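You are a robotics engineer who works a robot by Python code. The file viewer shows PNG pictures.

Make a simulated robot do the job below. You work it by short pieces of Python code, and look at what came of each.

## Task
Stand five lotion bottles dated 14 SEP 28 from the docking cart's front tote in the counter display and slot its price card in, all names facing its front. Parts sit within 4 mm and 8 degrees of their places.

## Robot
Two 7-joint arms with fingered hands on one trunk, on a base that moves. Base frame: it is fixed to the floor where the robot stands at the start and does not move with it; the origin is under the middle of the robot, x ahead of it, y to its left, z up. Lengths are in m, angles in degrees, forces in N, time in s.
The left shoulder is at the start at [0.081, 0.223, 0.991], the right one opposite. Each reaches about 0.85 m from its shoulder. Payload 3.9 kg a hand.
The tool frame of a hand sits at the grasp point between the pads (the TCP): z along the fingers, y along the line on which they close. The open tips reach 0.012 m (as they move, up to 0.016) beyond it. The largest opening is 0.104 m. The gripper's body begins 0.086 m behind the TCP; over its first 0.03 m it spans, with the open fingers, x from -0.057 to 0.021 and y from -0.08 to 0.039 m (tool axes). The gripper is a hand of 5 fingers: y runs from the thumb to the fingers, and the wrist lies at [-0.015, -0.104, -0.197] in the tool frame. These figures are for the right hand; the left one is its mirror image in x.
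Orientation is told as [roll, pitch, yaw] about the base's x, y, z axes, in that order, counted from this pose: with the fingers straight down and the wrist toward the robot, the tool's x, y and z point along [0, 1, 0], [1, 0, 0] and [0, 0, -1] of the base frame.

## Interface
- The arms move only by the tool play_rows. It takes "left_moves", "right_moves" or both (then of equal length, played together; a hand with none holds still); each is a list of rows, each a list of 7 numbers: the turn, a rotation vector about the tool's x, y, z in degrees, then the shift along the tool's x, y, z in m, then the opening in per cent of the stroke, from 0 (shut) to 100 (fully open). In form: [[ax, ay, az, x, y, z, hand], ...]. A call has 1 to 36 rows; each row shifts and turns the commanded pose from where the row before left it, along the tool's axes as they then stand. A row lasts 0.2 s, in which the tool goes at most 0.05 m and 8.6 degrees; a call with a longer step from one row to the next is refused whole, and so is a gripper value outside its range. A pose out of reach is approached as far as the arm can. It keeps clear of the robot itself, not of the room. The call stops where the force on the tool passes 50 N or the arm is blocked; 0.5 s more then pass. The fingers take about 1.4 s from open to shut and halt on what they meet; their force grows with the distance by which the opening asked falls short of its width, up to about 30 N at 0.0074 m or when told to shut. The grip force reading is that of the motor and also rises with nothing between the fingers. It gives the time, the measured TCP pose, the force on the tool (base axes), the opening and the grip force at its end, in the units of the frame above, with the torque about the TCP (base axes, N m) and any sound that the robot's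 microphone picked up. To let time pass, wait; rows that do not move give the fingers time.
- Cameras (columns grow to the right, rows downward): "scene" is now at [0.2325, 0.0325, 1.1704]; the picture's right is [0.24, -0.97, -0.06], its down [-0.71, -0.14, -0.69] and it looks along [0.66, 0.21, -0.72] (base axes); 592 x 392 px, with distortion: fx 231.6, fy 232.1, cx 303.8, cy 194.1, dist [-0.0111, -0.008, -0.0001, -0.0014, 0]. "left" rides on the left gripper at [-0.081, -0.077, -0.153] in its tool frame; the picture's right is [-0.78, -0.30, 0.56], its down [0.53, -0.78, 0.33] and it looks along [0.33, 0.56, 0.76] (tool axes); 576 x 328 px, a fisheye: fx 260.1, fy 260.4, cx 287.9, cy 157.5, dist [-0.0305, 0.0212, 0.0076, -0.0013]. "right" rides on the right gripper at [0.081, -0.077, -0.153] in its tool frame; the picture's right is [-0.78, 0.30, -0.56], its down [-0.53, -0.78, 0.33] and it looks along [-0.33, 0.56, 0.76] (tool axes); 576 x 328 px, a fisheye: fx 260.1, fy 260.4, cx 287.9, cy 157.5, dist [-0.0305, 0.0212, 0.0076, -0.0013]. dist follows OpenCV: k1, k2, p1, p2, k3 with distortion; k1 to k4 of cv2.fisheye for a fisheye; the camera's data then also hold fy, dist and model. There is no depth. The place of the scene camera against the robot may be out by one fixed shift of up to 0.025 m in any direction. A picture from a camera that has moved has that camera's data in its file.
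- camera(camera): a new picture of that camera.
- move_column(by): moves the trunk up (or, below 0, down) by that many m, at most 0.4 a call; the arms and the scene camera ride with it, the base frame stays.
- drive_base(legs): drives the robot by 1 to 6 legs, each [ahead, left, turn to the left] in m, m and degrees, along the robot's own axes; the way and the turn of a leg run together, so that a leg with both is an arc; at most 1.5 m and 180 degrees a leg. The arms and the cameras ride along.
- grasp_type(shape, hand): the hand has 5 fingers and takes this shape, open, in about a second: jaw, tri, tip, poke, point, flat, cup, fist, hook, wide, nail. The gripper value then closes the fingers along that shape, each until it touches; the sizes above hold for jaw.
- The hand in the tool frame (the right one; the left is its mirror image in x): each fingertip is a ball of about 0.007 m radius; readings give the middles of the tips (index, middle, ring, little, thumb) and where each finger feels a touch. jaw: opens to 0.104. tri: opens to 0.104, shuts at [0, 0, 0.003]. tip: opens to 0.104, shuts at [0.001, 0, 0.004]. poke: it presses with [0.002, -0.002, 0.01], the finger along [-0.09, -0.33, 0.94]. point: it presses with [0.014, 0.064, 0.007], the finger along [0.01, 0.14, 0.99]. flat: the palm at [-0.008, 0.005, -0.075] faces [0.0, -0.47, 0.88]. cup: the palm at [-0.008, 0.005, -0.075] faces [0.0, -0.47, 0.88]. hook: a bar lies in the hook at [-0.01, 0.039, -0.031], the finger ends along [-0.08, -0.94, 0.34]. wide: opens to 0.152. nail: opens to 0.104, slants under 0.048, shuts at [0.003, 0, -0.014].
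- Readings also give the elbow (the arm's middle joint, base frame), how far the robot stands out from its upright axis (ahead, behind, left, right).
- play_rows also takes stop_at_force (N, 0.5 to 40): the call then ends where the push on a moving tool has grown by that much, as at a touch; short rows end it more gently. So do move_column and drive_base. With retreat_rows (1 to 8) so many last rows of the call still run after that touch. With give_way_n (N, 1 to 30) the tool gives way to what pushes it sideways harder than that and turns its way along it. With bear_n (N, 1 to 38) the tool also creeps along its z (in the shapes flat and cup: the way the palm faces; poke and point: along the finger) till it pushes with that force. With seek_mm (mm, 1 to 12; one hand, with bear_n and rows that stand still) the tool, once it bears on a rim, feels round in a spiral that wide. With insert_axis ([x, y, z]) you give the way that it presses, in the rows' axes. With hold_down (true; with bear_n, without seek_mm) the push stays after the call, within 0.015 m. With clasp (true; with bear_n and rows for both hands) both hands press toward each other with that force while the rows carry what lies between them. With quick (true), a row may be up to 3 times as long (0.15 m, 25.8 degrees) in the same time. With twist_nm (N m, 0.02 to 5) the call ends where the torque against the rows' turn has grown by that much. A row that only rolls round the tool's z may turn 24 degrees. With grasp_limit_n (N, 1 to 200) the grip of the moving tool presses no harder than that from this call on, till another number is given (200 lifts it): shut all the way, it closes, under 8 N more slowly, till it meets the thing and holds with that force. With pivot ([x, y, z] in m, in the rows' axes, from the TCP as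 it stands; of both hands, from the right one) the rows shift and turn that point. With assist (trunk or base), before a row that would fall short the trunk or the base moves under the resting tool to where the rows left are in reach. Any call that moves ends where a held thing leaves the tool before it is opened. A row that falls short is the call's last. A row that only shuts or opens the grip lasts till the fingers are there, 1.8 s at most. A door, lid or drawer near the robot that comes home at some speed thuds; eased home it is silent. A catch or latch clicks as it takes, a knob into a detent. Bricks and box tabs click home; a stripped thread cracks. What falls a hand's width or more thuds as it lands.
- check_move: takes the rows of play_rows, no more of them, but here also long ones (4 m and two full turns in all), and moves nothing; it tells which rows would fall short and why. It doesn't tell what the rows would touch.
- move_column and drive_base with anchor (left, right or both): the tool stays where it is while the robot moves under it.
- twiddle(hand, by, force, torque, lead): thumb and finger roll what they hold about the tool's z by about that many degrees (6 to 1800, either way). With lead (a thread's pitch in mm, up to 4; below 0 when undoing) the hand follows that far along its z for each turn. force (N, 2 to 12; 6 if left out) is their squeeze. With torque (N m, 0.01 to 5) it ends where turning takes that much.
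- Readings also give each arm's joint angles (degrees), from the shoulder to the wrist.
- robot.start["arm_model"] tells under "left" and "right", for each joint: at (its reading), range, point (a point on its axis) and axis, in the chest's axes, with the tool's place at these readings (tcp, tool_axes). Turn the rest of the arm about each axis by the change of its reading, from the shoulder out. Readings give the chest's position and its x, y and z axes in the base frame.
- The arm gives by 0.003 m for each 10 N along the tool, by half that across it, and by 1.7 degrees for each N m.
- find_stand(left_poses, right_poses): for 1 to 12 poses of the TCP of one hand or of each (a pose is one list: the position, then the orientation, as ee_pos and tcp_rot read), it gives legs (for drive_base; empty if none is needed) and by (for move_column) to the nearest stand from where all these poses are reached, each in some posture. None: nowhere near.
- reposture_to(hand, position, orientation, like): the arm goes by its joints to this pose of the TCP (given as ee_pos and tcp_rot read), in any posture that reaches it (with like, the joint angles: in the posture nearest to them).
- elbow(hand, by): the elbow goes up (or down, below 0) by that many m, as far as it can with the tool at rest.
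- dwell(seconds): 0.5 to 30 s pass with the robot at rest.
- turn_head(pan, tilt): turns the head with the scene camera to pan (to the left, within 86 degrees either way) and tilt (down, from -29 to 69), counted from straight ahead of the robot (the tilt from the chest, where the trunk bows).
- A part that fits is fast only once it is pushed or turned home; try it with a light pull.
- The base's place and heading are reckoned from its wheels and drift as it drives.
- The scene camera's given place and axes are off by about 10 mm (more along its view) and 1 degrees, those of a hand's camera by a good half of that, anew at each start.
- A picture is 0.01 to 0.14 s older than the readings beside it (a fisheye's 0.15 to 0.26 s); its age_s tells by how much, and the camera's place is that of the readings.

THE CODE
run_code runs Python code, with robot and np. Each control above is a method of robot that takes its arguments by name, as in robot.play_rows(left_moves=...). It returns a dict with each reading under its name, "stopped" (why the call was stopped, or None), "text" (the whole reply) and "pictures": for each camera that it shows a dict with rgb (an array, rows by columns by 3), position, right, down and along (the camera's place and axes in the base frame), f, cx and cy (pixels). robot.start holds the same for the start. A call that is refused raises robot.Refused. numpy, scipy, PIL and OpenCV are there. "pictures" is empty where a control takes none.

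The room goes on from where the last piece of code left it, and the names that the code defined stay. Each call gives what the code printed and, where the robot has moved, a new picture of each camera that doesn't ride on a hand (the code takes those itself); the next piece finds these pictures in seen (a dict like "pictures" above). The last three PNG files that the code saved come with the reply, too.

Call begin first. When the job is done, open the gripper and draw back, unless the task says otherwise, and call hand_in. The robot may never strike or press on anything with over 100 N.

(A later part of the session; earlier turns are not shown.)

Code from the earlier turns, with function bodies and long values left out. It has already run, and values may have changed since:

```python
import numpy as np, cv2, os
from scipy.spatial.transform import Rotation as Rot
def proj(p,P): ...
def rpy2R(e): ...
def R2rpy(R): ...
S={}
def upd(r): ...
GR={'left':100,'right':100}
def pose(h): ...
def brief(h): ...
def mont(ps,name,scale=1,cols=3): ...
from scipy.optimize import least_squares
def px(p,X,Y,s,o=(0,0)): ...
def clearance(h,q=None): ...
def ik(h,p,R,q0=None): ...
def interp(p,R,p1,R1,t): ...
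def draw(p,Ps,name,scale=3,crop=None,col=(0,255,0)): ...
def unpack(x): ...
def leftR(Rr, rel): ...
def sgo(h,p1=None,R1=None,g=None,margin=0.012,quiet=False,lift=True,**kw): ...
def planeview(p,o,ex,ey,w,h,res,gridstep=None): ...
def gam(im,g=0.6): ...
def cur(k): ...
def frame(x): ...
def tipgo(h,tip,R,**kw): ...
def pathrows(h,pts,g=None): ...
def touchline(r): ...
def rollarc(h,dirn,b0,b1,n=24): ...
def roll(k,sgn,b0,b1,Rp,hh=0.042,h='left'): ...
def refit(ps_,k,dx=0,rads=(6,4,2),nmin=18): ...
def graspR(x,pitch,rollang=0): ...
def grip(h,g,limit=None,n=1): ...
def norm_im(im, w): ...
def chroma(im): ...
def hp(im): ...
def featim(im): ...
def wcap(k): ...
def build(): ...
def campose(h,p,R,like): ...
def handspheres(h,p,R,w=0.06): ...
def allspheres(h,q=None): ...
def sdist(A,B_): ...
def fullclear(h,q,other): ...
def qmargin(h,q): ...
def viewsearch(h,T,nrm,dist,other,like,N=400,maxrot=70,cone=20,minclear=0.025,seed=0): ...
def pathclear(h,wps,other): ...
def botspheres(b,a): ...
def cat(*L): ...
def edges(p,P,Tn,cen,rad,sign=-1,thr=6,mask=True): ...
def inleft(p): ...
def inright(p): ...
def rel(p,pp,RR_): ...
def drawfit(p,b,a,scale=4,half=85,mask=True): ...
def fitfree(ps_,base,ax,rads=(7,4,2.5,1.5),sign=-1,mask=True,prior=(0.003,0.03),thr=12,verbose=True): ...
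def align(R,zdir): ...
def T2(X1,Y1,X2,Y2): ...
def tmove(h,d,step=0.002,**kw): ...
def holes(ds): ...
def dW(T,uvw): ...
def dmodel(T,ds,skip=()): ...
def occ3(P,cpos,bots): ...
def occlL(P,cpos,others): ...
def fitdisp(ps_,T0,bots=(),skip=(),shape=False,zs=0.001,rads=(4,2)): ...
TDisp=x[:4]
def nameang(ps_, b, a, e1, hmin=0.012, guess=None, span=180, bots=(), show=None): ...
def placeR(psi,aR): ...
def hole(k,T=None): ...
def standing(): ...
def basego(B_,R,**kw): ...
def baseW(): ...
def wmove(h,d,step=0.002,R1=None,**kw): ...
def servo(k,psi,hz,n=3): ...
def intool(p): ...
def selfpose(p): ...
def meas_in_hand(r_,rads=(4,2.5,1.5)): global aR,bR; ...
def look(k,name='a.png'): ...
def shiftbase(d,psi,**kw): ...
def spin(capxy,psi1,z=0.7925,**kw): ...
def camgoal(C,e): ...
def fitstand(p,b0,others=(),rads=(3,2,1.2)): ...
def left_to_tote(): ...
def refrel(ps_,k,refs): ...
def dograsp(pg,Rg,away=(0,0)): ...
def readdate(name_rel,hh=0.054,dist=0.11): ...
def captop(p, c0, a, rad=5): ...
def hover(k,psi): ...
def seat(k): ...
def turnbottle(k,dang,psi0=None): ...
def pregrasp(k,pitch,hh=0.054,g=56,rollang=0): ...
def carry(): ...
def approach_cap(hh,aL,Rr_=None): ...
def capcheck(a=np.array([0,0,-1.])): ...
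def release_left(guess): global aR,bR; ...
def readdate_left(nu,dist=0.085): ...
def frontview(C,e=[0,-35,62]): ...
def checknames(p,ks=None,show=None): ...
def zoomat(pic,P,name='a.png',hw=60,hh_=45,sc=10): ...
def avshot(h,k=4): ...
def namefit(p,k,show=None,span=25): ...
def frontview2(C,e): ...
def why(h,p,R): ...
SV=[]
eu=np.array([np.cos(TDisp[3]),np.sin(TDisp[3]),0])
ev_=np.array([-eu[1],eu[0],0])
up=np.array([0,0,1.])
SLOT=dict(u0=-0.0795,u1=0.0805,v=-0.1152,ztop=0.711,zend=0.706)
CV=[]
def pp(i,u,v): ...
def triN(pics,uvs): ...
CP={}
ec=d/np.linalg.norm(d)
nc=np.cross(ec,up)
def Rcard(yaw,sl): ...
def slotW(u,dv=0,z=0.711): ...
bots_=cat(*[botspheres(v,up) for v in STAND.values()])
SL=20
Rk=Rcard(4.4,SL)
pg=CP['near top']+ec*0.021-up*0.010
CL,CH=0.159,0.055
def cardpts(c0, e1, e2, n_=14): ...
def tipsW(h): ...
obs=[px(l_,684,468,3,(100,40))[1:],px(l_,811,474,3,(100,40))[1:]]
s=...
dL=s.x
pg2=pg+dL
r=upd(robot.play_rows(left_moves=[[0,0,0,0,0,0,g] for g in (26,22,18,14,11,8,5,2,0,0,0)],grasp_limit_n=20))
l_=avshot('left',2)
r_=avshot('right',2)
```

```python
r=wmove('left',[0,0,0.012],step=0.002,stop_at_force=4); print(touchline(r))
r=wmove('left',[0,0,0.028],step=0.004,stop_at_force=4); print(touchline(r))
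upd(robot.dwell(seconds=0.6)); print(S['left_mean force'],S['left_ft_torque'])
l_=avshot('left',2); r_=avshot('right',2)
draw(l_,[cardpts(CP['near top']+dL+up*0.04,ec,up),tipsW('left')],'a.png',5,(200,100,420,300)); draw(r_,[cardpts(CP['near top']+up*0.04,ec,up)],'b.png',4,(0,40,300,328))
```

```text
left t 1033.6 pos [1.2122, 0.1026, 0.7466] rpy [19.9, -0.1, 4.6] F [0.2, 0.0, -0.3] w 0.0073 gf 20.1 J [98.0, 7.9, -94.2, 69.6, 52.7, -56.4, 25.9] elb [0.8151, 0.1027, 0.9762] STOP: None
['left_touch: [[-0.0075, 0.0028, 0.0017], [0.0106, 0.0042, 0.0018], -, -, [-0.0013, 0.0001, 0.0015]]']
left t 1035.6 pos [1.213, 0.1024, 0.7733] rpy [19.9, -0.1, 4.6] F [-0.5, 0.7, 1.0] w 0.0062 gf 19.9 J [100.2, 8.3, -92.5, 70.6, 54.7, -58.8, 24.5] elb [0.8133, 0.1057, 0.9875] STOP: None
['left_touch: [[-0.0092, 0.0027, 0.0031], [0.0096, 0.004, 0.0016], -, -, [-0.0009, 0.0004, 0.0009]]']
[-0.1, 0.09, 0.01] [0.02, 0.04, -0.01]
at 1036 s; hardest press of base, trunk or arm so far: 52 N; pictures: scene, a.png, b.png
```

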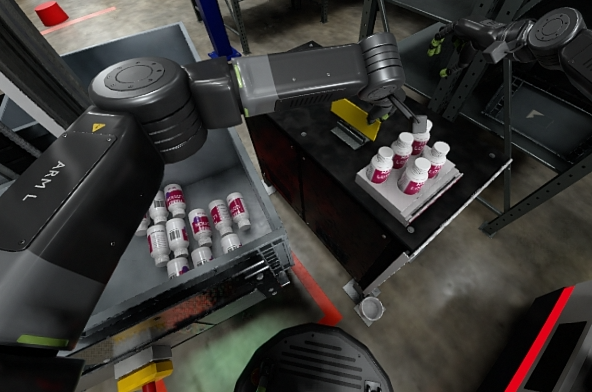

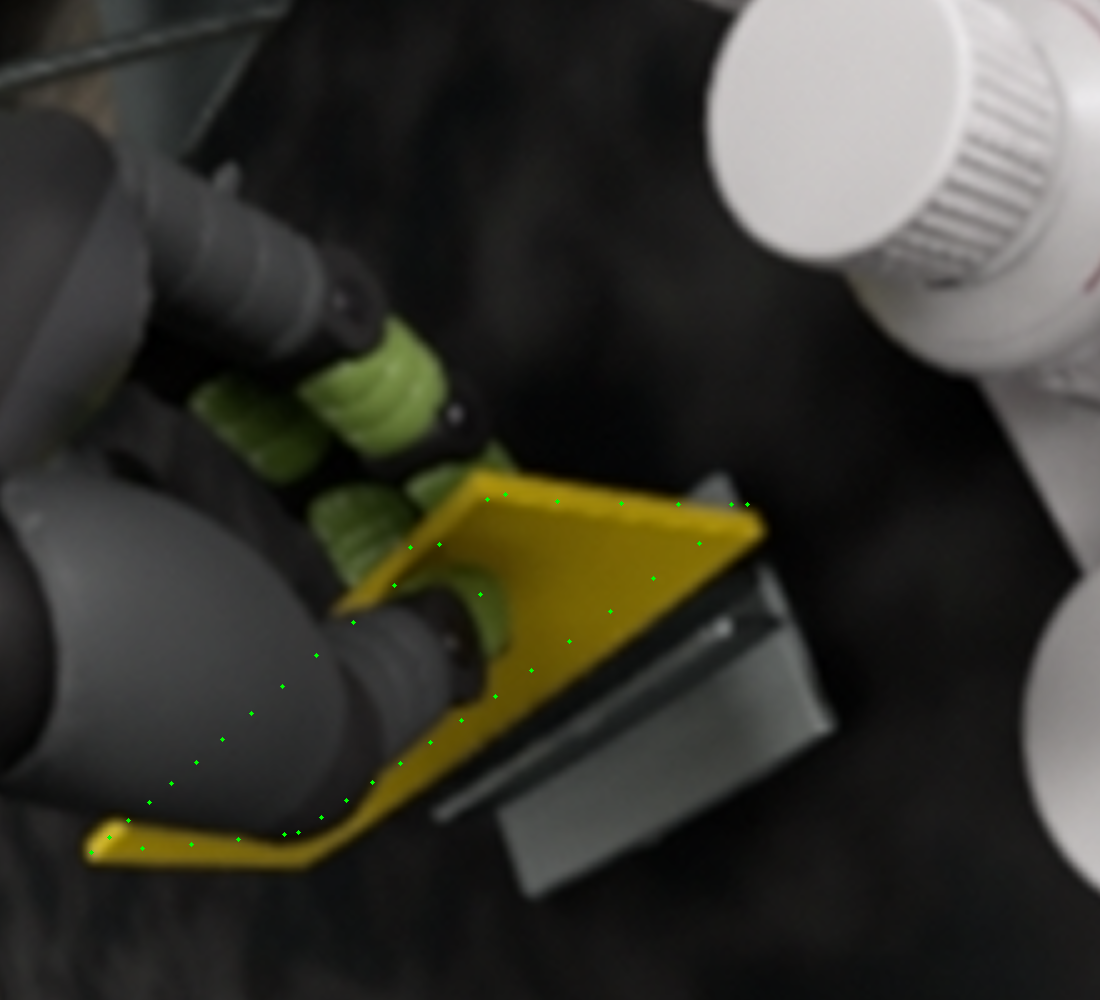

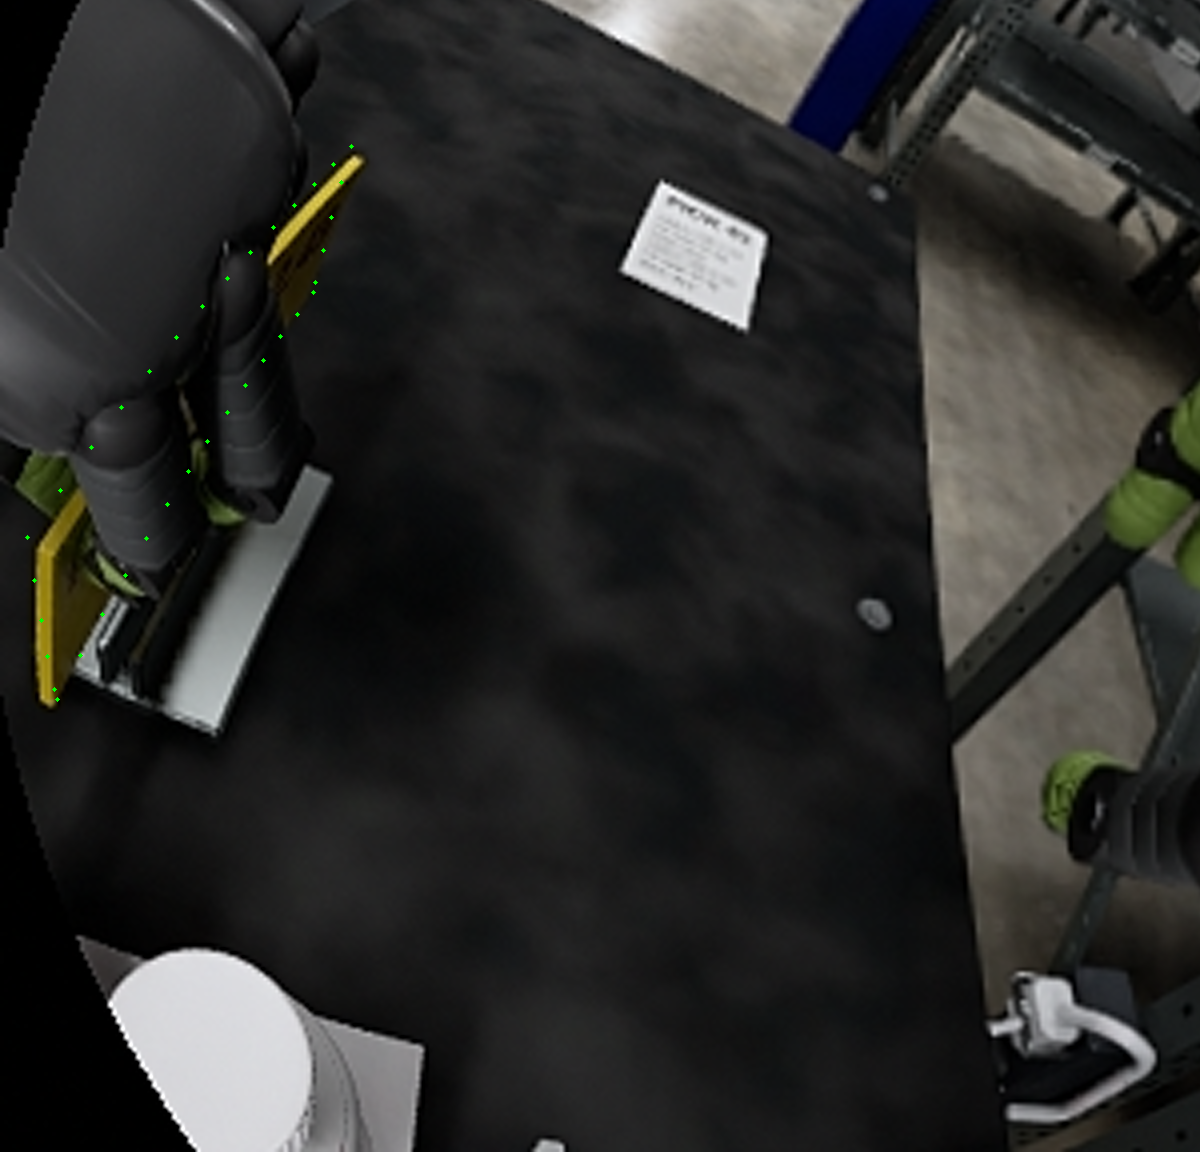

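```python
CTH=0.004
def cardcorners(c,Rc,L=None,H=None,T_=None):  # c near-top mid-plane corner; Rc columns: along, normal(print), up
    L=L or CL; H=H or CH; T_=T_ or CTH
    return np.array([c+Rc@np.array([i*L,j*T_/2,-k*H]) for i in(0,1) for j in(-1,1) for k in(0,1)])
def cardsil(p_,c,Rc,L=None,H=None,T_=None,sel=None):
    # silhouette edges of the box: points, tangents, inner points
    L=L or CL; H=H or CH; T_=T_ or CTH; lo=np.array([0,-T_/2,-H]); hi=np.array([L,T_/2,0]); cam=Rc.T@(p_['position']-c)
    if sel is None:
        sel=[]
        for ax in range(3):
            o1,o2=[i for i in range(3) if i!=ax]
            for s1 in(0,1):
                for s2 in(0,1):
                    v1=cam[o1]>hi[o1] if s1 else cam[o1]<lo[o1]; v2=cam[o2]>hi[o2] if s2 else cam[o2]<lo[o2]
                    if v1!=v2 and ax!=1: sel.append((ax,o1,s1,o2,s2))
    P=[];Tn=[]
    for ax,o1,s1,o2,s2 in sel:
        for t in np.linspace(0.04,0.96,24 if ax==0 else 10):
            q=np.zeros(3); q[ax]=lo[ax]+t*(hi[ax]-lo[ax]); q[o1]=(lo,hi)[s1][o1]; q[o2]=(lo,hi)[s2][o2]; P.append(q); Tn.append(np.eye(3)[ax])
    P=np.array(P); return c+P@Rc.T,np.array(Tn)@Rc.T,sel
def yellow(p_):
    g=p_['rgb'].astype('f4'); return np.clip(np.minimum(g[...,0],g[...,1]*1.25)-g[...,2]*1.1,0,None)*(g[...,0]>g[...,1]*0.98)
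def cardedges(p_,c,Rc,rad,**kw):
    P,Tn,sel=cardsil(p_,c,Rc,**kw); uv=proj(p_,P); t=proj(p_,P+Tn*0.001)-uv; t/=np.linalg.norm(t,axis=1)[:,None]; nn=np.c_[-t[:,1],t[:,0]]
    ctr=c+Rc@np.array([CL/2,0,-CH/2]); inn=P+((ctr-P)-((ctr-P)*Tn).sum(1)[:,None]*Tn)*0.2; nn*=np.sign(((uv-proj(p_,inn))*nn).sum(1))[:,None]
    Y=yellow(p_); ss=np.arange(-rad-1.5,rad+1.51,0.25); pts_=uv[:,None,:]+ss[None,:,None]*nn[:,None,:]
    pr=cv2.remap(Y,pts_[...,0].astype('f4'),pts_[...,1].astype('f4'),cv2.INTER_LINEAR); e=uv.copy(); ok=np.zeros(len(uv),bool)
    for i in range(len(uv)):
        y=pr[i]
        if y[-1]>12 or y.max()<25: continue
        j=np.where(y>max(14,0.25*y.max()))[0][-1]; top=y[max(0,j-8):j+1].max(); j=np.where(y>top/2)[0][-1]
        if j>=len(ss)-1: continue
        s_=ss[j]+0.25*(y[j]-top/2)/(y[j]-y[j+1]+1e-6)
        if abs(s_)<rad: e[i]=uv[i]+s_*nn[i]; ok[i]=True
    return e,nn,ok,sel
def fitcard(ps_,c0,Rc0,rads=(6,3,1.5),prior=(0.01,0.2),size=False):
    x_=np.zeros(9); mk=lambda x_:(c0+x_[:3],Rot.from_rotvec(x_[3:6]).as_matrix()@Rc0)
    kw=lambda x_:dict(L=CL+x_[6],H=CH+x_[7],T_=CTH+x_[8])
    for rad in rads:
        obs_=[cardedges(p_,*mk(x_),rad,**kw(x_)) for p_ in ps_]
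        def rr(x_): return np.concatenate([((proj(p_,cardsil(p_,*mk(x_),sel=o[3],**kw(x_))[0])-o[0])*o[1]).sum(1)[o[2]] for p_,o in zip(ps_,obs_)]+[x_[:3]/prior[0],x_[3:6]/prior[1],x_[6:]/(0.003 if size else 1e-6)])
        s=least_squares(rr,x_,loss='soft_l1',f_scale=0.3,x_scale=np.r_[[0.01]*3,[0.1]*3,[0.01]*3]); x_=s.x
    print('  card fit n',[int(o[2].sum()) for o in obs_],'res',round(np.median(abs(s.fun)),2),'size',(np.array([CL,CH,CTH])+x_[6:]).round(4)); return mk(x_)
Rc0=np.stack([ec,nc,up],1)
c1,Rc1=fitcard(CV,CP['near top'],Rc0,size=True); print(c1,Rot.from_matrix(Rc1@Rc0.T).as_rotvec(degrees=True))
pl_,Rl_=pose('left')
Rg0=Rot.from_rotvec(ec*np.radians(6)).as_matrix()@Rc0; print((Rg0[:,2])@nc)
c2,Rc2=fitcard([l_],CP['near top']+dL+up*0.038+nc*0.002,Rg0,prior=(0.004,0.1)); print(c2,Rot.from_matrix(Rc2@Rc0.T).as_rotvec(degrees=True)@Rc0)
c3,Rc3=fitcard([r_],CP['near top']+up*0.038+nc*0.003,Rg0,prior=(0.004,0.1)); print(c3,Rot.from_matrix(Rc3@Rc0.T).as_rotvec(degrees=True)@Rc0)
draw(l_,[cardsil(l_,c2,Rc2)[0]],'a.png',5,(200,100,420,300))
for C,e in (([1.325,-0.115,0.91],[0,0,20]),([1.32,-0.115,0.91],[0,12,25]),([1.32,-0.115,0.90],[0,15,30]),([1.32,-0.115,0.90],[-12,15,35])):
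    pv,Rv=camgoal(C,e); cp=campose('right',pv,Rv,SV[0]); print(e,pv,why('right',pv,Rv),proj(cp,np.array([slotW(-0.08),slotW(0),slotW(0.08)])).round().tolist())
```

```text
card fit n [60, 68, 46] res 0.11 size [0.1595 0.0392 0.0041]
[1.2116 0.0842 0.7423] [ 0.2861  0.7063 -0.0036]
0.10452840829721281
  card fit n [53] res 0.16 size [0.159 0.055 0.004]
[1.2164 0.081  0.7854] [7.6733 0.0529 0.9931]
  card fit n [31] res 0.09 size [0.159 0.055 0.004]
[1.2149 0.0867 0.7797] [ 7.1567 -0.5553  0.2948]
[0, 0, 20] [ 1.4261 -0.1688  0.7508] (np.float64(0.0), (0.0456, 'palm', 'shelf'), np.float64(-0.0742), np.float64(0.078), np.float64(0.2352), array([ 125.,   52., -133.,   91.,   63.,  -51.,   80.])) [[-24.0, 403.0], [33.0, 330.0], [100.0, 252.0]]
[0, 12, 25] [ 1.3939 -0.1744  0.7384] (np.float64(0.0001), (0.0625, 'palm', 'shelf'), np.float64(-0.075), np.float64(0.0675), np.float64(0.2351), array([ 126.,   50., -135.,   88.,   83.,  -50.,   63.])) [[0.0, 320.0], [58.0, 262.0], [130.0, 195.0]]
[0, 15, 30] [ 1.391  -0.1723  0.7264] (np.float64(0.0), (0.0604, 'palm', 'shelf'), np.float64(-0.0771), np.float64(0.0644), np.float64(0.2298), array([ 123.,   49., -133.,   84.,   88.,  -50.,   54.])) [[-10.0, 294.0], [54.0, 241.0], [136.0, 180.0]]
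[-12, 15, 35] [ 1.4181 -0.1883  0.7469] (np.float64(0.0001), (0.0396, 'palm', 'shelf'), np.float64(-0.0782), np.float64(0.0757), np.float64(0.2296), array([ 125.,   46., -134.,   81.,   85.,  -56.,   43.])) [[-80.0, 241.0], [-0.0, 194.0], [94.0, 145.0]]
at 1036 s; hardest press of base, trunk or arm so far: 52 N; pictures: a.png
```

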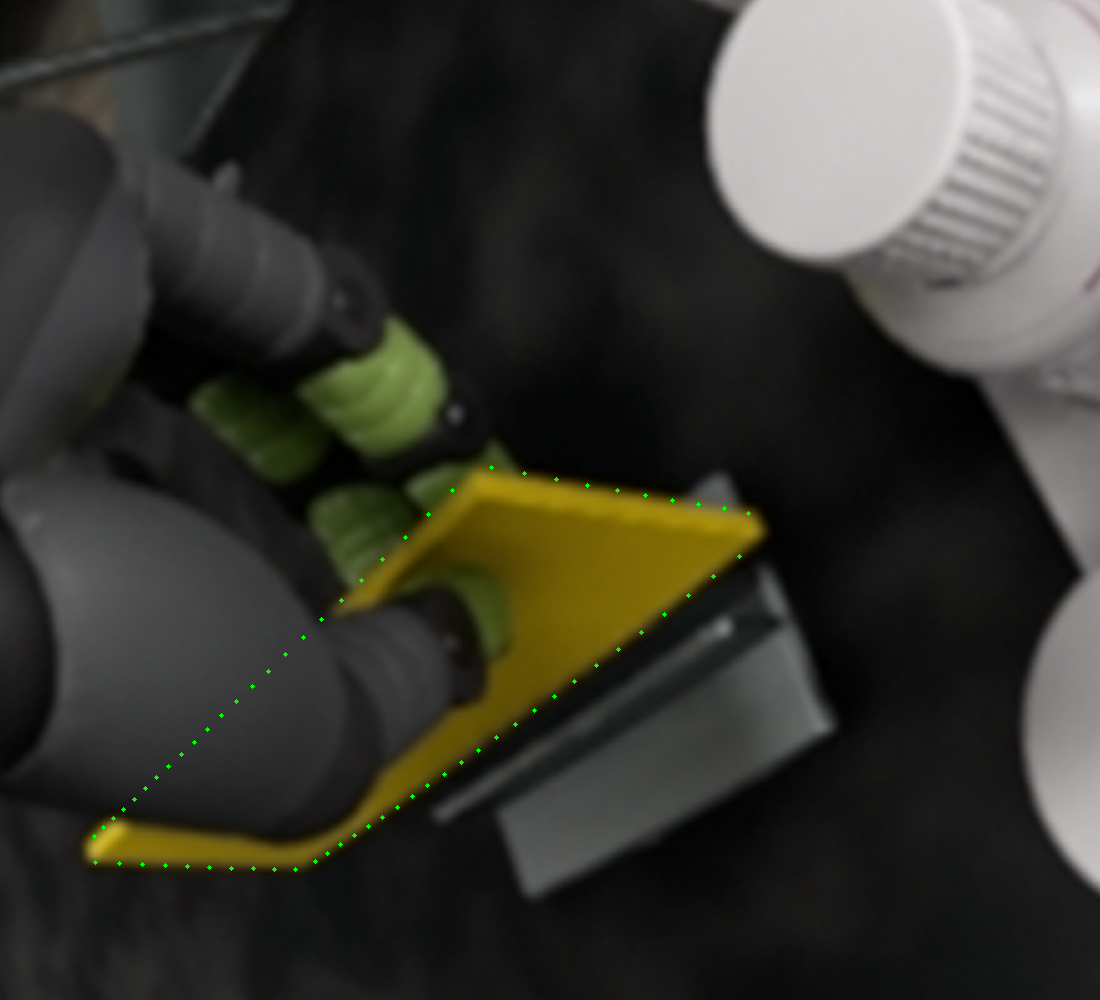

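```python
SLOT.update(u0=-0.080,u1=0.082,zend=0.7052); CL=0.1597
ps_,Rs_=selfpose(l_); cT=Rs_.T@(c2-ps_); RT=Rs_.T@Rc2
print('near top corner in tool',cT,'pinch point off plane',(np.array([0.0005,0.0018,0.0015])-cT)@RT)
def cardgoal(gap,dv,zb,tilt,lean=1.0,yaw=0):
    Rc=np.stack([eu,-ev_,up],1); Rc=Rot.from_rotvec(up*np.radians(yaw)).as_matrix()@Rot.from_rotvec(-ev_*np.radians(tilt)).as_matrix()@Rot.from_rotvec(eu*np.radians(lean)).as_matrix()@Rc
    c=slotW(SLOT['u0']+gap,dv,zb)+Rc[:,2]*CH; R=Rc@RT.T; return c-R@cT,R
def cardW(): p,R=pose('left'); return p+R@cT,R@RT
def cardspheres(p,R):
    c=p+R@cT; Rc=R@RT; P=np.array([c+Rc@np.array([u,0,-w]) for u in np.linspace(0,CL,12) for w in(0,CH/2,CH)]); return P,np.full(len(P),0.004)
pI,RI=cardgoal(0.001,0,0.690,0); print(pI,R2rpy(RI)); cc=pI+RI@cT; print('top leans to front by',-(RI@RT)[:,2]@ev_, 'far end dz',(cardgoal(0.001,0,0.69,3)[1]@RT)[2,0])
# right arm path
ls=cat(allspheres('left'),bots_,cardspheres(*pose('left')))
pvS,RvS=camgoal([1.32,-0.115,0.905],[0,13,27])
wR=[(np.array([1.41,0.0,0.89]),rpy2R([0,-15,60])),(pvS+[0,-0.01,0.10],RvS),(pvS,RvS)]
print('right',[round(pathclear('right',wR[:i+1],ls),3) for i in range(3)])
q=None;p,R=pose('right')
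for p1,R1 in wR:
    for t in np.linspace(0,1,9)[1:]: q,e=ik('right',*interp(p,R,p1,R1,t),q)
    p,R=p1,R1
rs=allspheres('right',q); print(q.round(),clearance('right',q))
p,R=pose('left'); wL=[(np.r_[p[:2],0.885],R),(np.array([1.14,0.03,0.885]),Rcard(-35,SL)),(np.r_[pI[0]-0.03,pI[1]-0.02,0.885],RI),(pI+[0,-0.01,0.07],RI),(pI+up*0.03,RI),(pI,RI)]
q=None
for p1,R1 in wL:
    m=[9,9,9,9,9]
    for t in np.linspace(0,1,11)[1:]:
        pp_,RR_=interp(p,R,p1,R1,t); q,e=ik('left',pp_,RR_,q); A=allspheres('left',q); Cs=cardspheres(pp_,RR_)
        m=np.minimum(m,[clearance('left',q)[0],sdist(A,rs),sdist(A,bots_),sdist(Cs,rs),sdist(Cs,bots_)])
    print(p1,round(e,4),q.round(),'room, arm-right, arm-bottles, card-right, card-bottles',m.round(3)); p,R=p1,R1
```

```text
near top corner in tool [-0.0174  0.0022 -0.0182] pinch point off plane [ 0.0235  0.0016 -0.0124]
[ 1.1689 -0.1112  0.7336] [ 19.855   -6.7493 -86.2708]
top leans to front by 0.017452406437283578 far end dz 0.05306003462688983
right [0.038, 0.038, 0.038]
[ 124.   50. -132.   86.   83.  -51.   59.] (0.0611, 'palm', 'shelf')
[1.213  0.1026 0.885 ] 0.0002 [110.   8. -87.  69.  64. -67.  18.] room, arm-right, arm-bottles, card-right, card-bottles [0.145 0.132 0.054 0.187 0.042]
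[1.14  0.03  0.885] 0.0 [106.  23. -81.  93.  83. -60. -16.] room, arm-right, arm-bottles, card-right, card-bottles [0.178 0.144 0.062 0.181 0.039]
[ 1.1389 -0.1312  0.885 ] 0.0 [ 97.   9. -71.  85. 111. -69. -66.] room, arm-right, arm-bottles, card-right, card-bottles [0.152 0.087 0.062 0.007 0.033]
[ 1.1689 -0.1212  0.8036] 0.0001 [ 90.   6. -75.  76. 108. -66. -76.] room, arm-right, arm-bottles, card-right, card-bottles [0.11  0.084 0.022 0.008 0.03 ]
[ 1.1689 -0.1112  0.7636] 0.0 [ 86.   6. -76.  74. 107. -64. -80.] room, arm-right, arm-bottles, card-right, card-bottles [0.094 0.085 0.005 0.066 0.02 ]
[ 1.1689 -0.1112  0.7336] 0.0 [ 84.   6. -77.  73. 106. -63. -83.] room, arm-right, arm-bottles, card-right, card-bottles [0.078 0.097 0.003 0.09  0.018]
at 1036 s; hardest press of base, trunk or arm so far: 52 N; pictures: none, as the robot has not moved
```

```python
WAIT=(pvS+[0.0,-0.10,0.06],RvS)
wR=[(np.array([1.41,0.0,0.89]),rpy2R([0,-15,60])),(pvS+[0,-0.03,0.12],RvS),WAIT]
print(pathclear('right',wR,ls))
for p,R in wR: sgo('right',p,R,quiet=True)
brief('right'); print(clearance('right')); rs=allspheres('right')
pI,RI=cardgoal(0.001,0,0.690,0,lean=2)
p,R=pose('left'); wL=[(np.r_[p[:2],0.885],R),(np.array([1.14,0.03,0.885]),Rcard(-35,SL)),(np.r_[pI[0]-0.03,pI[1]-0.02,0.885],RI),(pI+[-0.005,-0.012,0.09],RI)]
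q=None; mm=9
for p1,R1 in wL:
    for t in np.linspace(0,1,11)[1:]:
        pp_,RR_=interp(p,R,p1,R1,t); q,e=ik('left',pp_,RR_,q); A=allspheres('left',q); Cs=cardspheres(pp_,RR_)
        mm=min(mm,clearance('left',q)[0],sdist(A,rs),sdist(A,bots_),sdist(Cs,rs),sdist(Cs,bots_))
    p,R=p1,R1
print('min clear',mm)
if mm>0.025:
    for p,R in wL: r=sgo('left',p,R,step=0.015,ang=4,quiet=True)
    brief('left'); print(touchline(r)); upd(robot.dwell(seconds=0.6))
    l_=avshot('left',2); r_=avshot('right',2); ps_,Rs_=selfpose(l_)
    c2,Rc2=fitcard([l_],ps_+Rs_@cT,Rs_@RT,prior=(0.002,0.1)); print(Rs_.T@(c2-ps_)-cT,Rot.from_matrix(Rs_.T@Rc2@RT.T).as_rotvec(degrees=True))
    draw(l_,[cardsil(l_,c2,Rc2)[0]],'a.png',2.5); draw(r_,[cardsil(r_,c2,Rc2)[0]],'b.png',2.5)
```

```text
0.038
right t 1048.0 pos [1.395, -0.2742, 0.7942] rpy [0.3, 13.1, 27.5] F [0.8, -0.6, -0.2] w 0.0404 gf 0.1 J [133.7, 71.8, -125.0, 98.9, 80.4, -65.2, 47.8] elb [1.2272, -0.5915, 1.0507] STOP: None
(0.0667, 'palm', 'shelf')
min clear 0.03271399103983799
left t 1058.2 pos [1.1647, -0.1234, 0.8232] rpy [19.7, -5.7, -86.3] F [0.7, 0.0, -0.2] w 0.0056 gf 20.0 J [93.4, 6.3, -74.4, 78.8, 108.0, -66.7, -72.0] elb [0.8203, 0.0968, 0.9444] STOP: None
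['left_touch: [[-0.0073, 0.0028, 0.0025], [0.0092, 0.0034, 0.0021], -, -, [0.0001, -0.0012, 0.0025]]']
  card fit n [53] res 0.3 size [0.1597 0.055  0.004 ]
[0.0013 0.0013 0.0004] [-0.028  -0.5708 -2.6692]
at 1059 s; hardest press of base, trunk or arm so far: 52 N; pictures: scene, a.png, b.png
```

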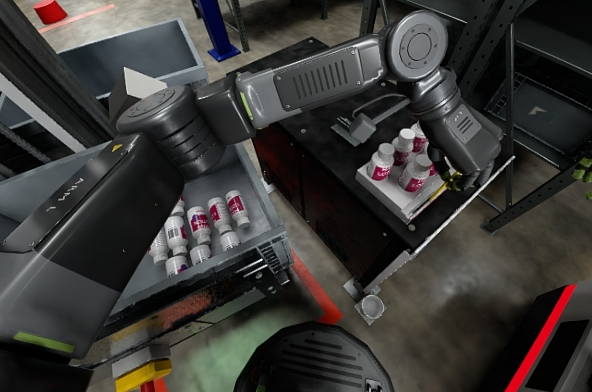

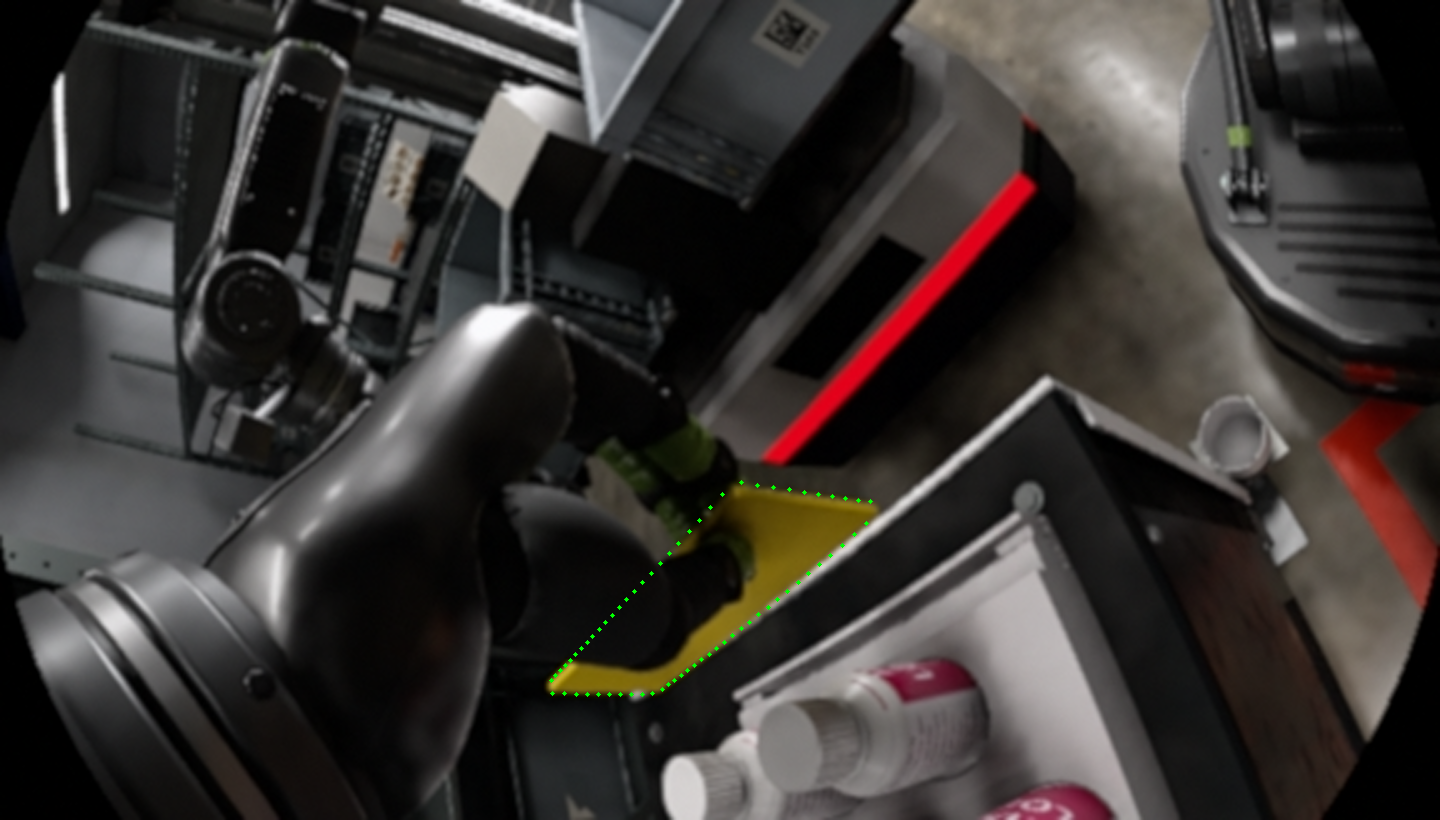

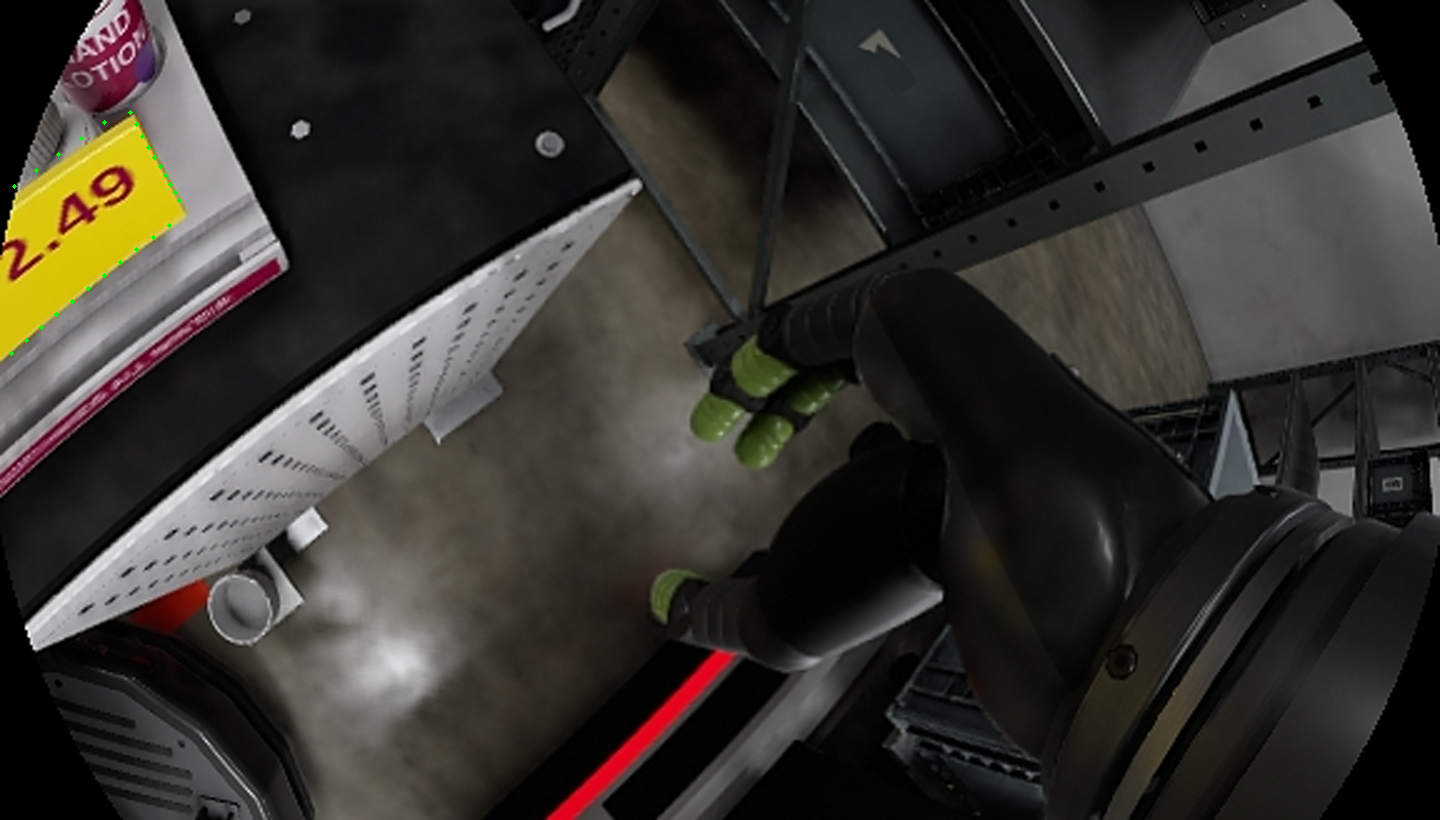

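```python
def updcard(l_):
    global cT,RT
    ps_,Rs_=selfpose(l_); c2,Rc2=fitcard([l_],ps_+Rs_@cT,Rs_@RT,prior=(0.002,0.1),rads=(4,2,1.2))
    print('  moved in hand',(Rs_.T@(c2-ps_)-cT).round(4),Rot.from_matrix(Rs_.T@Rc2@RT.T).as_rotvec(degrees=True).round(2))
    cT=Rs_.T@(c2-ps_); RT=Rs_.T@Rc2; return c2,Rc2
updcard(l_)
pI,RI=cardgoal(0.002,-0.004,0.745,0,lean=2); r=sgo('left',pI,RI,step=0.008,ang=2,stop_at_force=3,quiet=True)
pI,RI=cardgoal(0.002,-0.003,0.726,0,lean=2); r=sgo('left',pI,RI,step=0.004,ang=2,stop_at_force=3); print(touchline(r))
ls=cat(allspheres('left'),bots_,cardspheres(*pose('left')))
pc=pathclear('right',[(pvS,RvS)],ls); print(pc)
if pc>0.025:
    sgo('right',pvS,RvS); upd(robot.dwell(seconds=0.6))
    l_=avshot('left',2); r_=avshot('right',2); c2,Rc2=updcard(l_)
    def slotpts():
        t=np.linspace(SLOT['u0'],SLOT['u1'],28); o=[slotW(u,dv,0.711) for u in t for dv in(-0.0048,0.0048)]
        return np.array(o+[slotW(u,dv,SLOT['zend']) for u in (SLOT['u0'],SLOT['u1']) for dv in(-0.0024,0,0.0024)])
    draw(l_,[cardsil(l_,c2,Rc2)[0],slotpts()],'a.png',6,(200,160,400,328)); draw(r_,[cardsil(r_,c2,Rc2)[0],slotpts()],'b.png',6,(0,130,200,328))
```

```text
card fit n [53] res 0.29 size [0.1597 0.055  0.004 ]
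  moved in hand [0.0013 0.0013 0.0003] [-0.01 -0.57 -2.66]
left t 1062.2 pos [1.1698, -0.1171, 0.7702] rpy [21.0, -4.7, -88.7] F [-0.2, 0.1, -0.5] w 0.0052 gf 19.9 J [88.6, 5.8, -76.9, 75.7, 106.4, -64.7, -80.2] elb [0.8191, 0.0909, 0.9176] STOP: None
   clear (0.0957, 'upper', 'wall_far')
['left_touch: [[-0.0073, 0.0029, 0.0022], [0.0087, 0.0042, 0.0035], -, -, [-0.0002, -0.0004, 0.0013]]']
0.0611
right t 1063.2 pos [1.3954, -0.2081, 0.7535] rpy [-0.2, 13.1, 26.9] F [-0.7, 0.0, -0.5] w 0.0404 gf 0.1 J [124.9, 60.5, -123.1, 92.9, 79.1, -59.9, 55.6] elb [1.2544, -0.5247, 1.0477] STOP: None
right t 1064.0 pos [1.3935, -0.1732, 0.7338] rpy [0.0, 13.1, 27.0] F [-0.5, 0.0, -0.2] w 0.0404 gf 0.0 J [118.6, 53.6, -122.6, 87.3, 78.8, -56.0, 58.6] elb [1.2564, -0.4864, 1.0476] STOP: None
   clear (0.0624, 'palm', 'shelf')
  card fit n [52] res 0.16 size [0.1597 0.055  0.004 ]
  moved in hand [ 0.0004 -0.0001  0.0004] [ 0.52 -1.2   1.94]
at 1065 s; hardest press of base, trunk or arm so far: 52 N; pictures: scene, a.png, b.png
```

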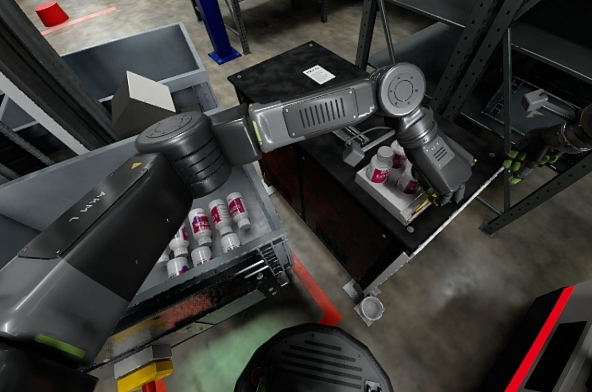

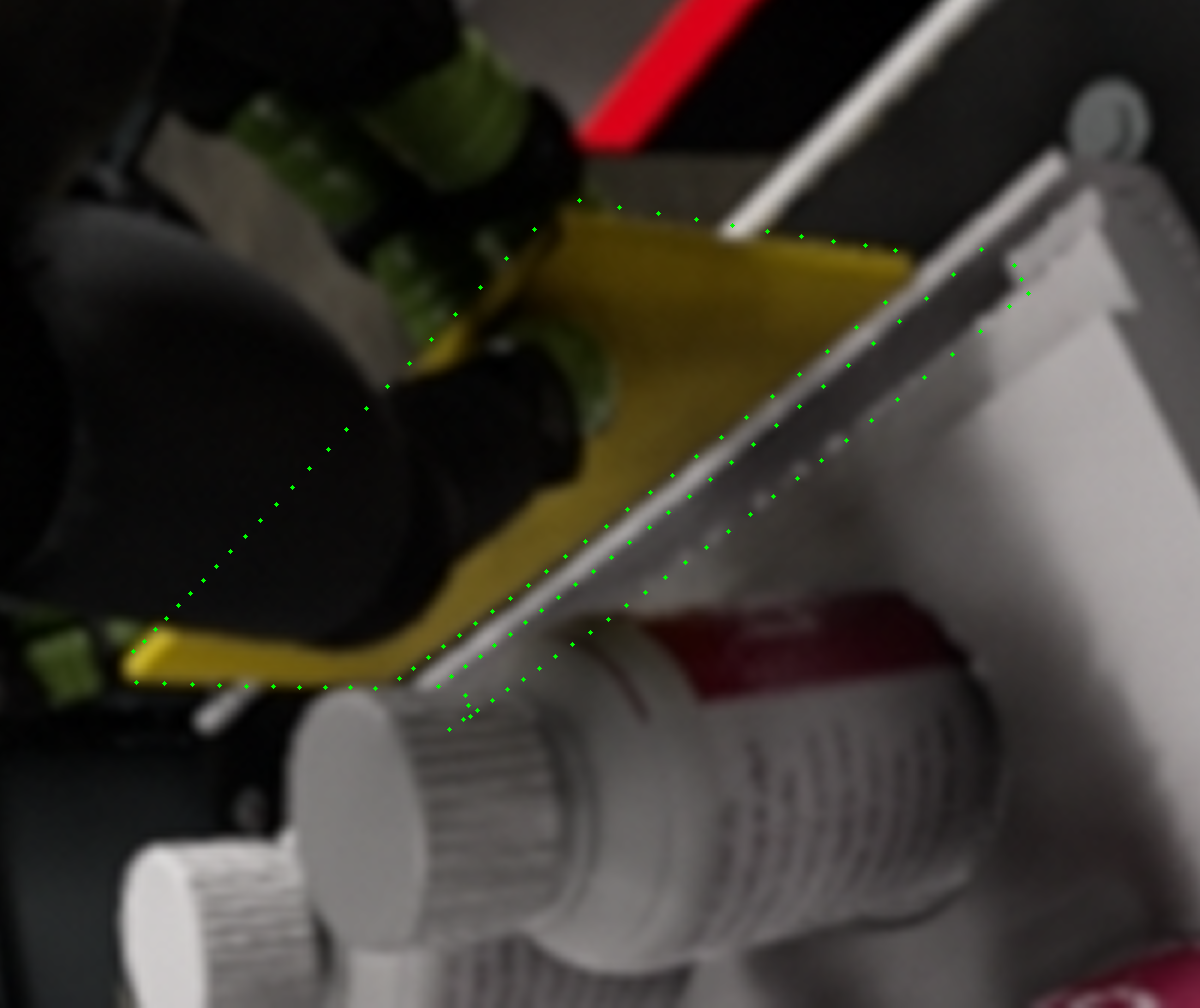

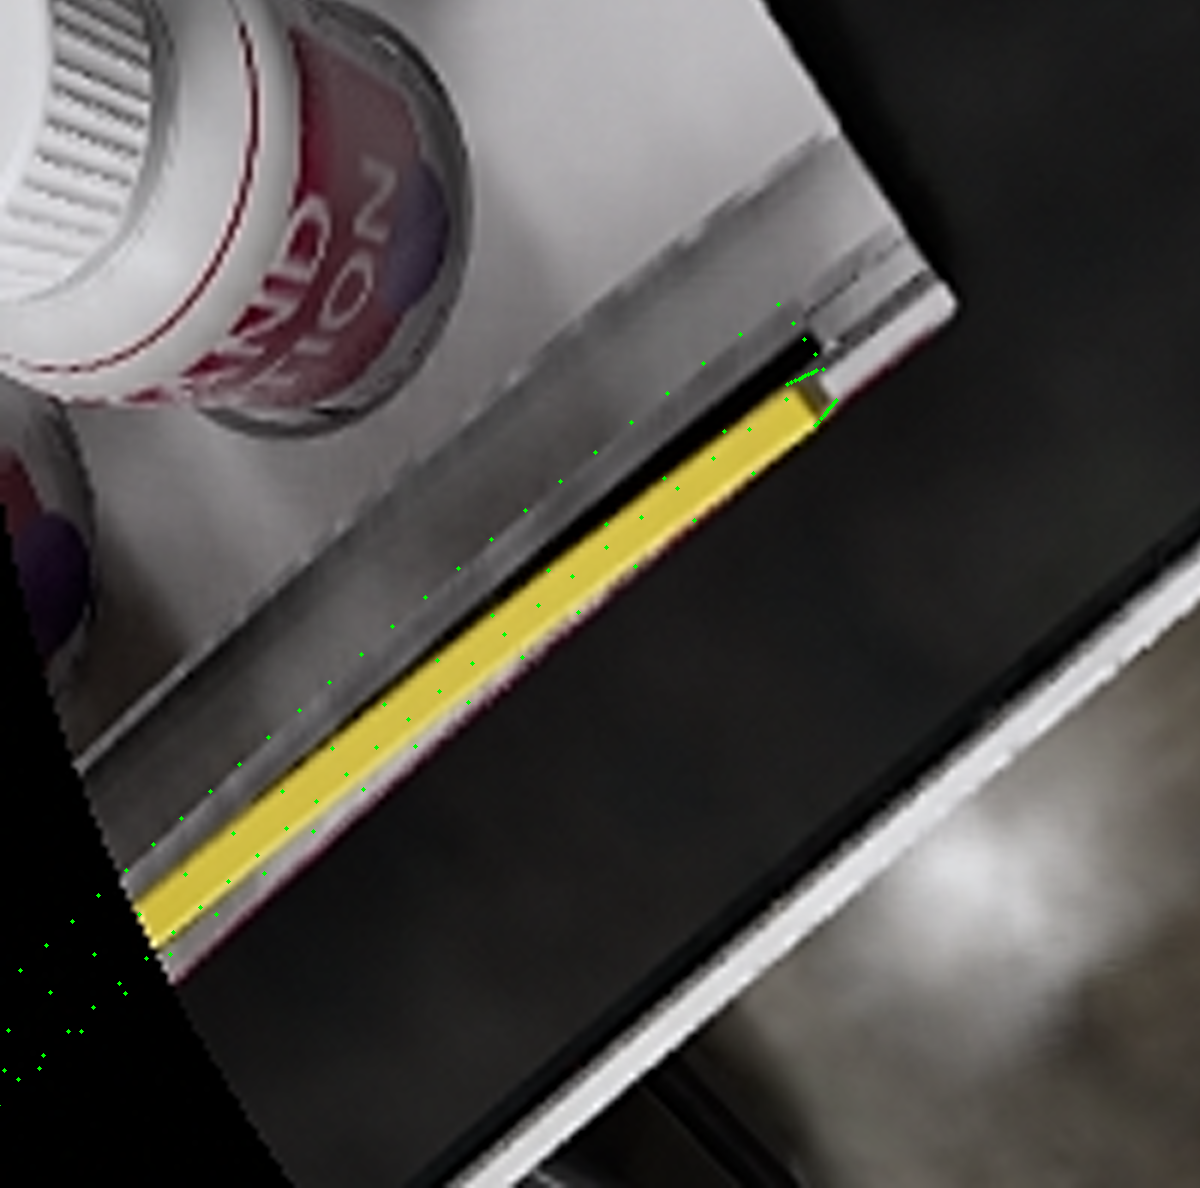

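```python
def duvz(P): P=np.atleast_2d(P)-np.r_[TDisp[:2],0]; return np.c_[P@eu,P@ev_-SLOT['v'],P[:,2]]
def railmodel():
    P=[];Tn=[];C=[]
    for u in np.linspace(-0.092,0.094,30):
        P.append(slotW(u,-0.0079,0.711)); Tn.append(eu); C.append(slotW(u,0.02,0.711))
    for s_,u in((-1,-0.0975),(1,0.0995)):
        for v in np.linspace(0.024,0.10,10): P.append(slotW(u,v,0.7167)); Tn.append(ev_); C.append(slotW(0,v,0.7167))
    return np.array(P),np.array(Tn),np.array(C)
def report(l_,r_,zoom=True):
    c,Rc=fitcard([l_,r_],*cardW(),prior=(0.004,0.1),rads=(4,2,1.2))
    nb=c-Rc[:,2]*CH; fb=nb+Rc[:,0]*CL
    print('near bottom (u-u0,v,z) mm',((duvz(nb)[0]-[SLOT['u0'],0,0])*1000).round(1),' far bottom (u-u1,v,z)',((duvz(fb)[0]-[SLOT['u1'],0,0])*1000).round(1),'lean to front',round(np.degrees(-Rc[:,2]@ev_),1))
    if zoom: draw(l_,[cardsil(l_,c,Rc)[0],slotpts()],'a.png',6,(200,160,400,328)); draw(r_,[cardsil(r_,c,Rc)[0],slotpts()],'b.png',6,(0,130,200,328))
    return c,Rc
c,Rc=report(l_,r_,False)
print('cams',duvz(l_['position']),duvz(r_['position']))
ims=[planeview(q,slotW(0,0,zz),eu,ev_,(-0.11,0.11),(-0.02,0.02),0.00014,0.01) for q,zz in ((l_,0.711),(l_,0.7052),(r_,0.711),(r_,0.7052))]
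mont([(255*(im/255.)**0.7).astype(np.uint8) for im in ims],'a.png',1,1)
```

```text
card fit n [48, 43] res 0.16 size [0.1597 0.055  0.004 ]
near bottom (u-u0,v,z) mm [  0.9  -2.2 726.3]  far bottom (u-u1,v,z) [ -1.6  -8.1 721.5] lean to front 2.4
cams [[-0.1877  0.0837  0.8795]] [[ 0.093  -0.0179  0.9063]]
at 1065 s; hardest press of base, trunk or arm so far: 52 N; pictures: a.png
```

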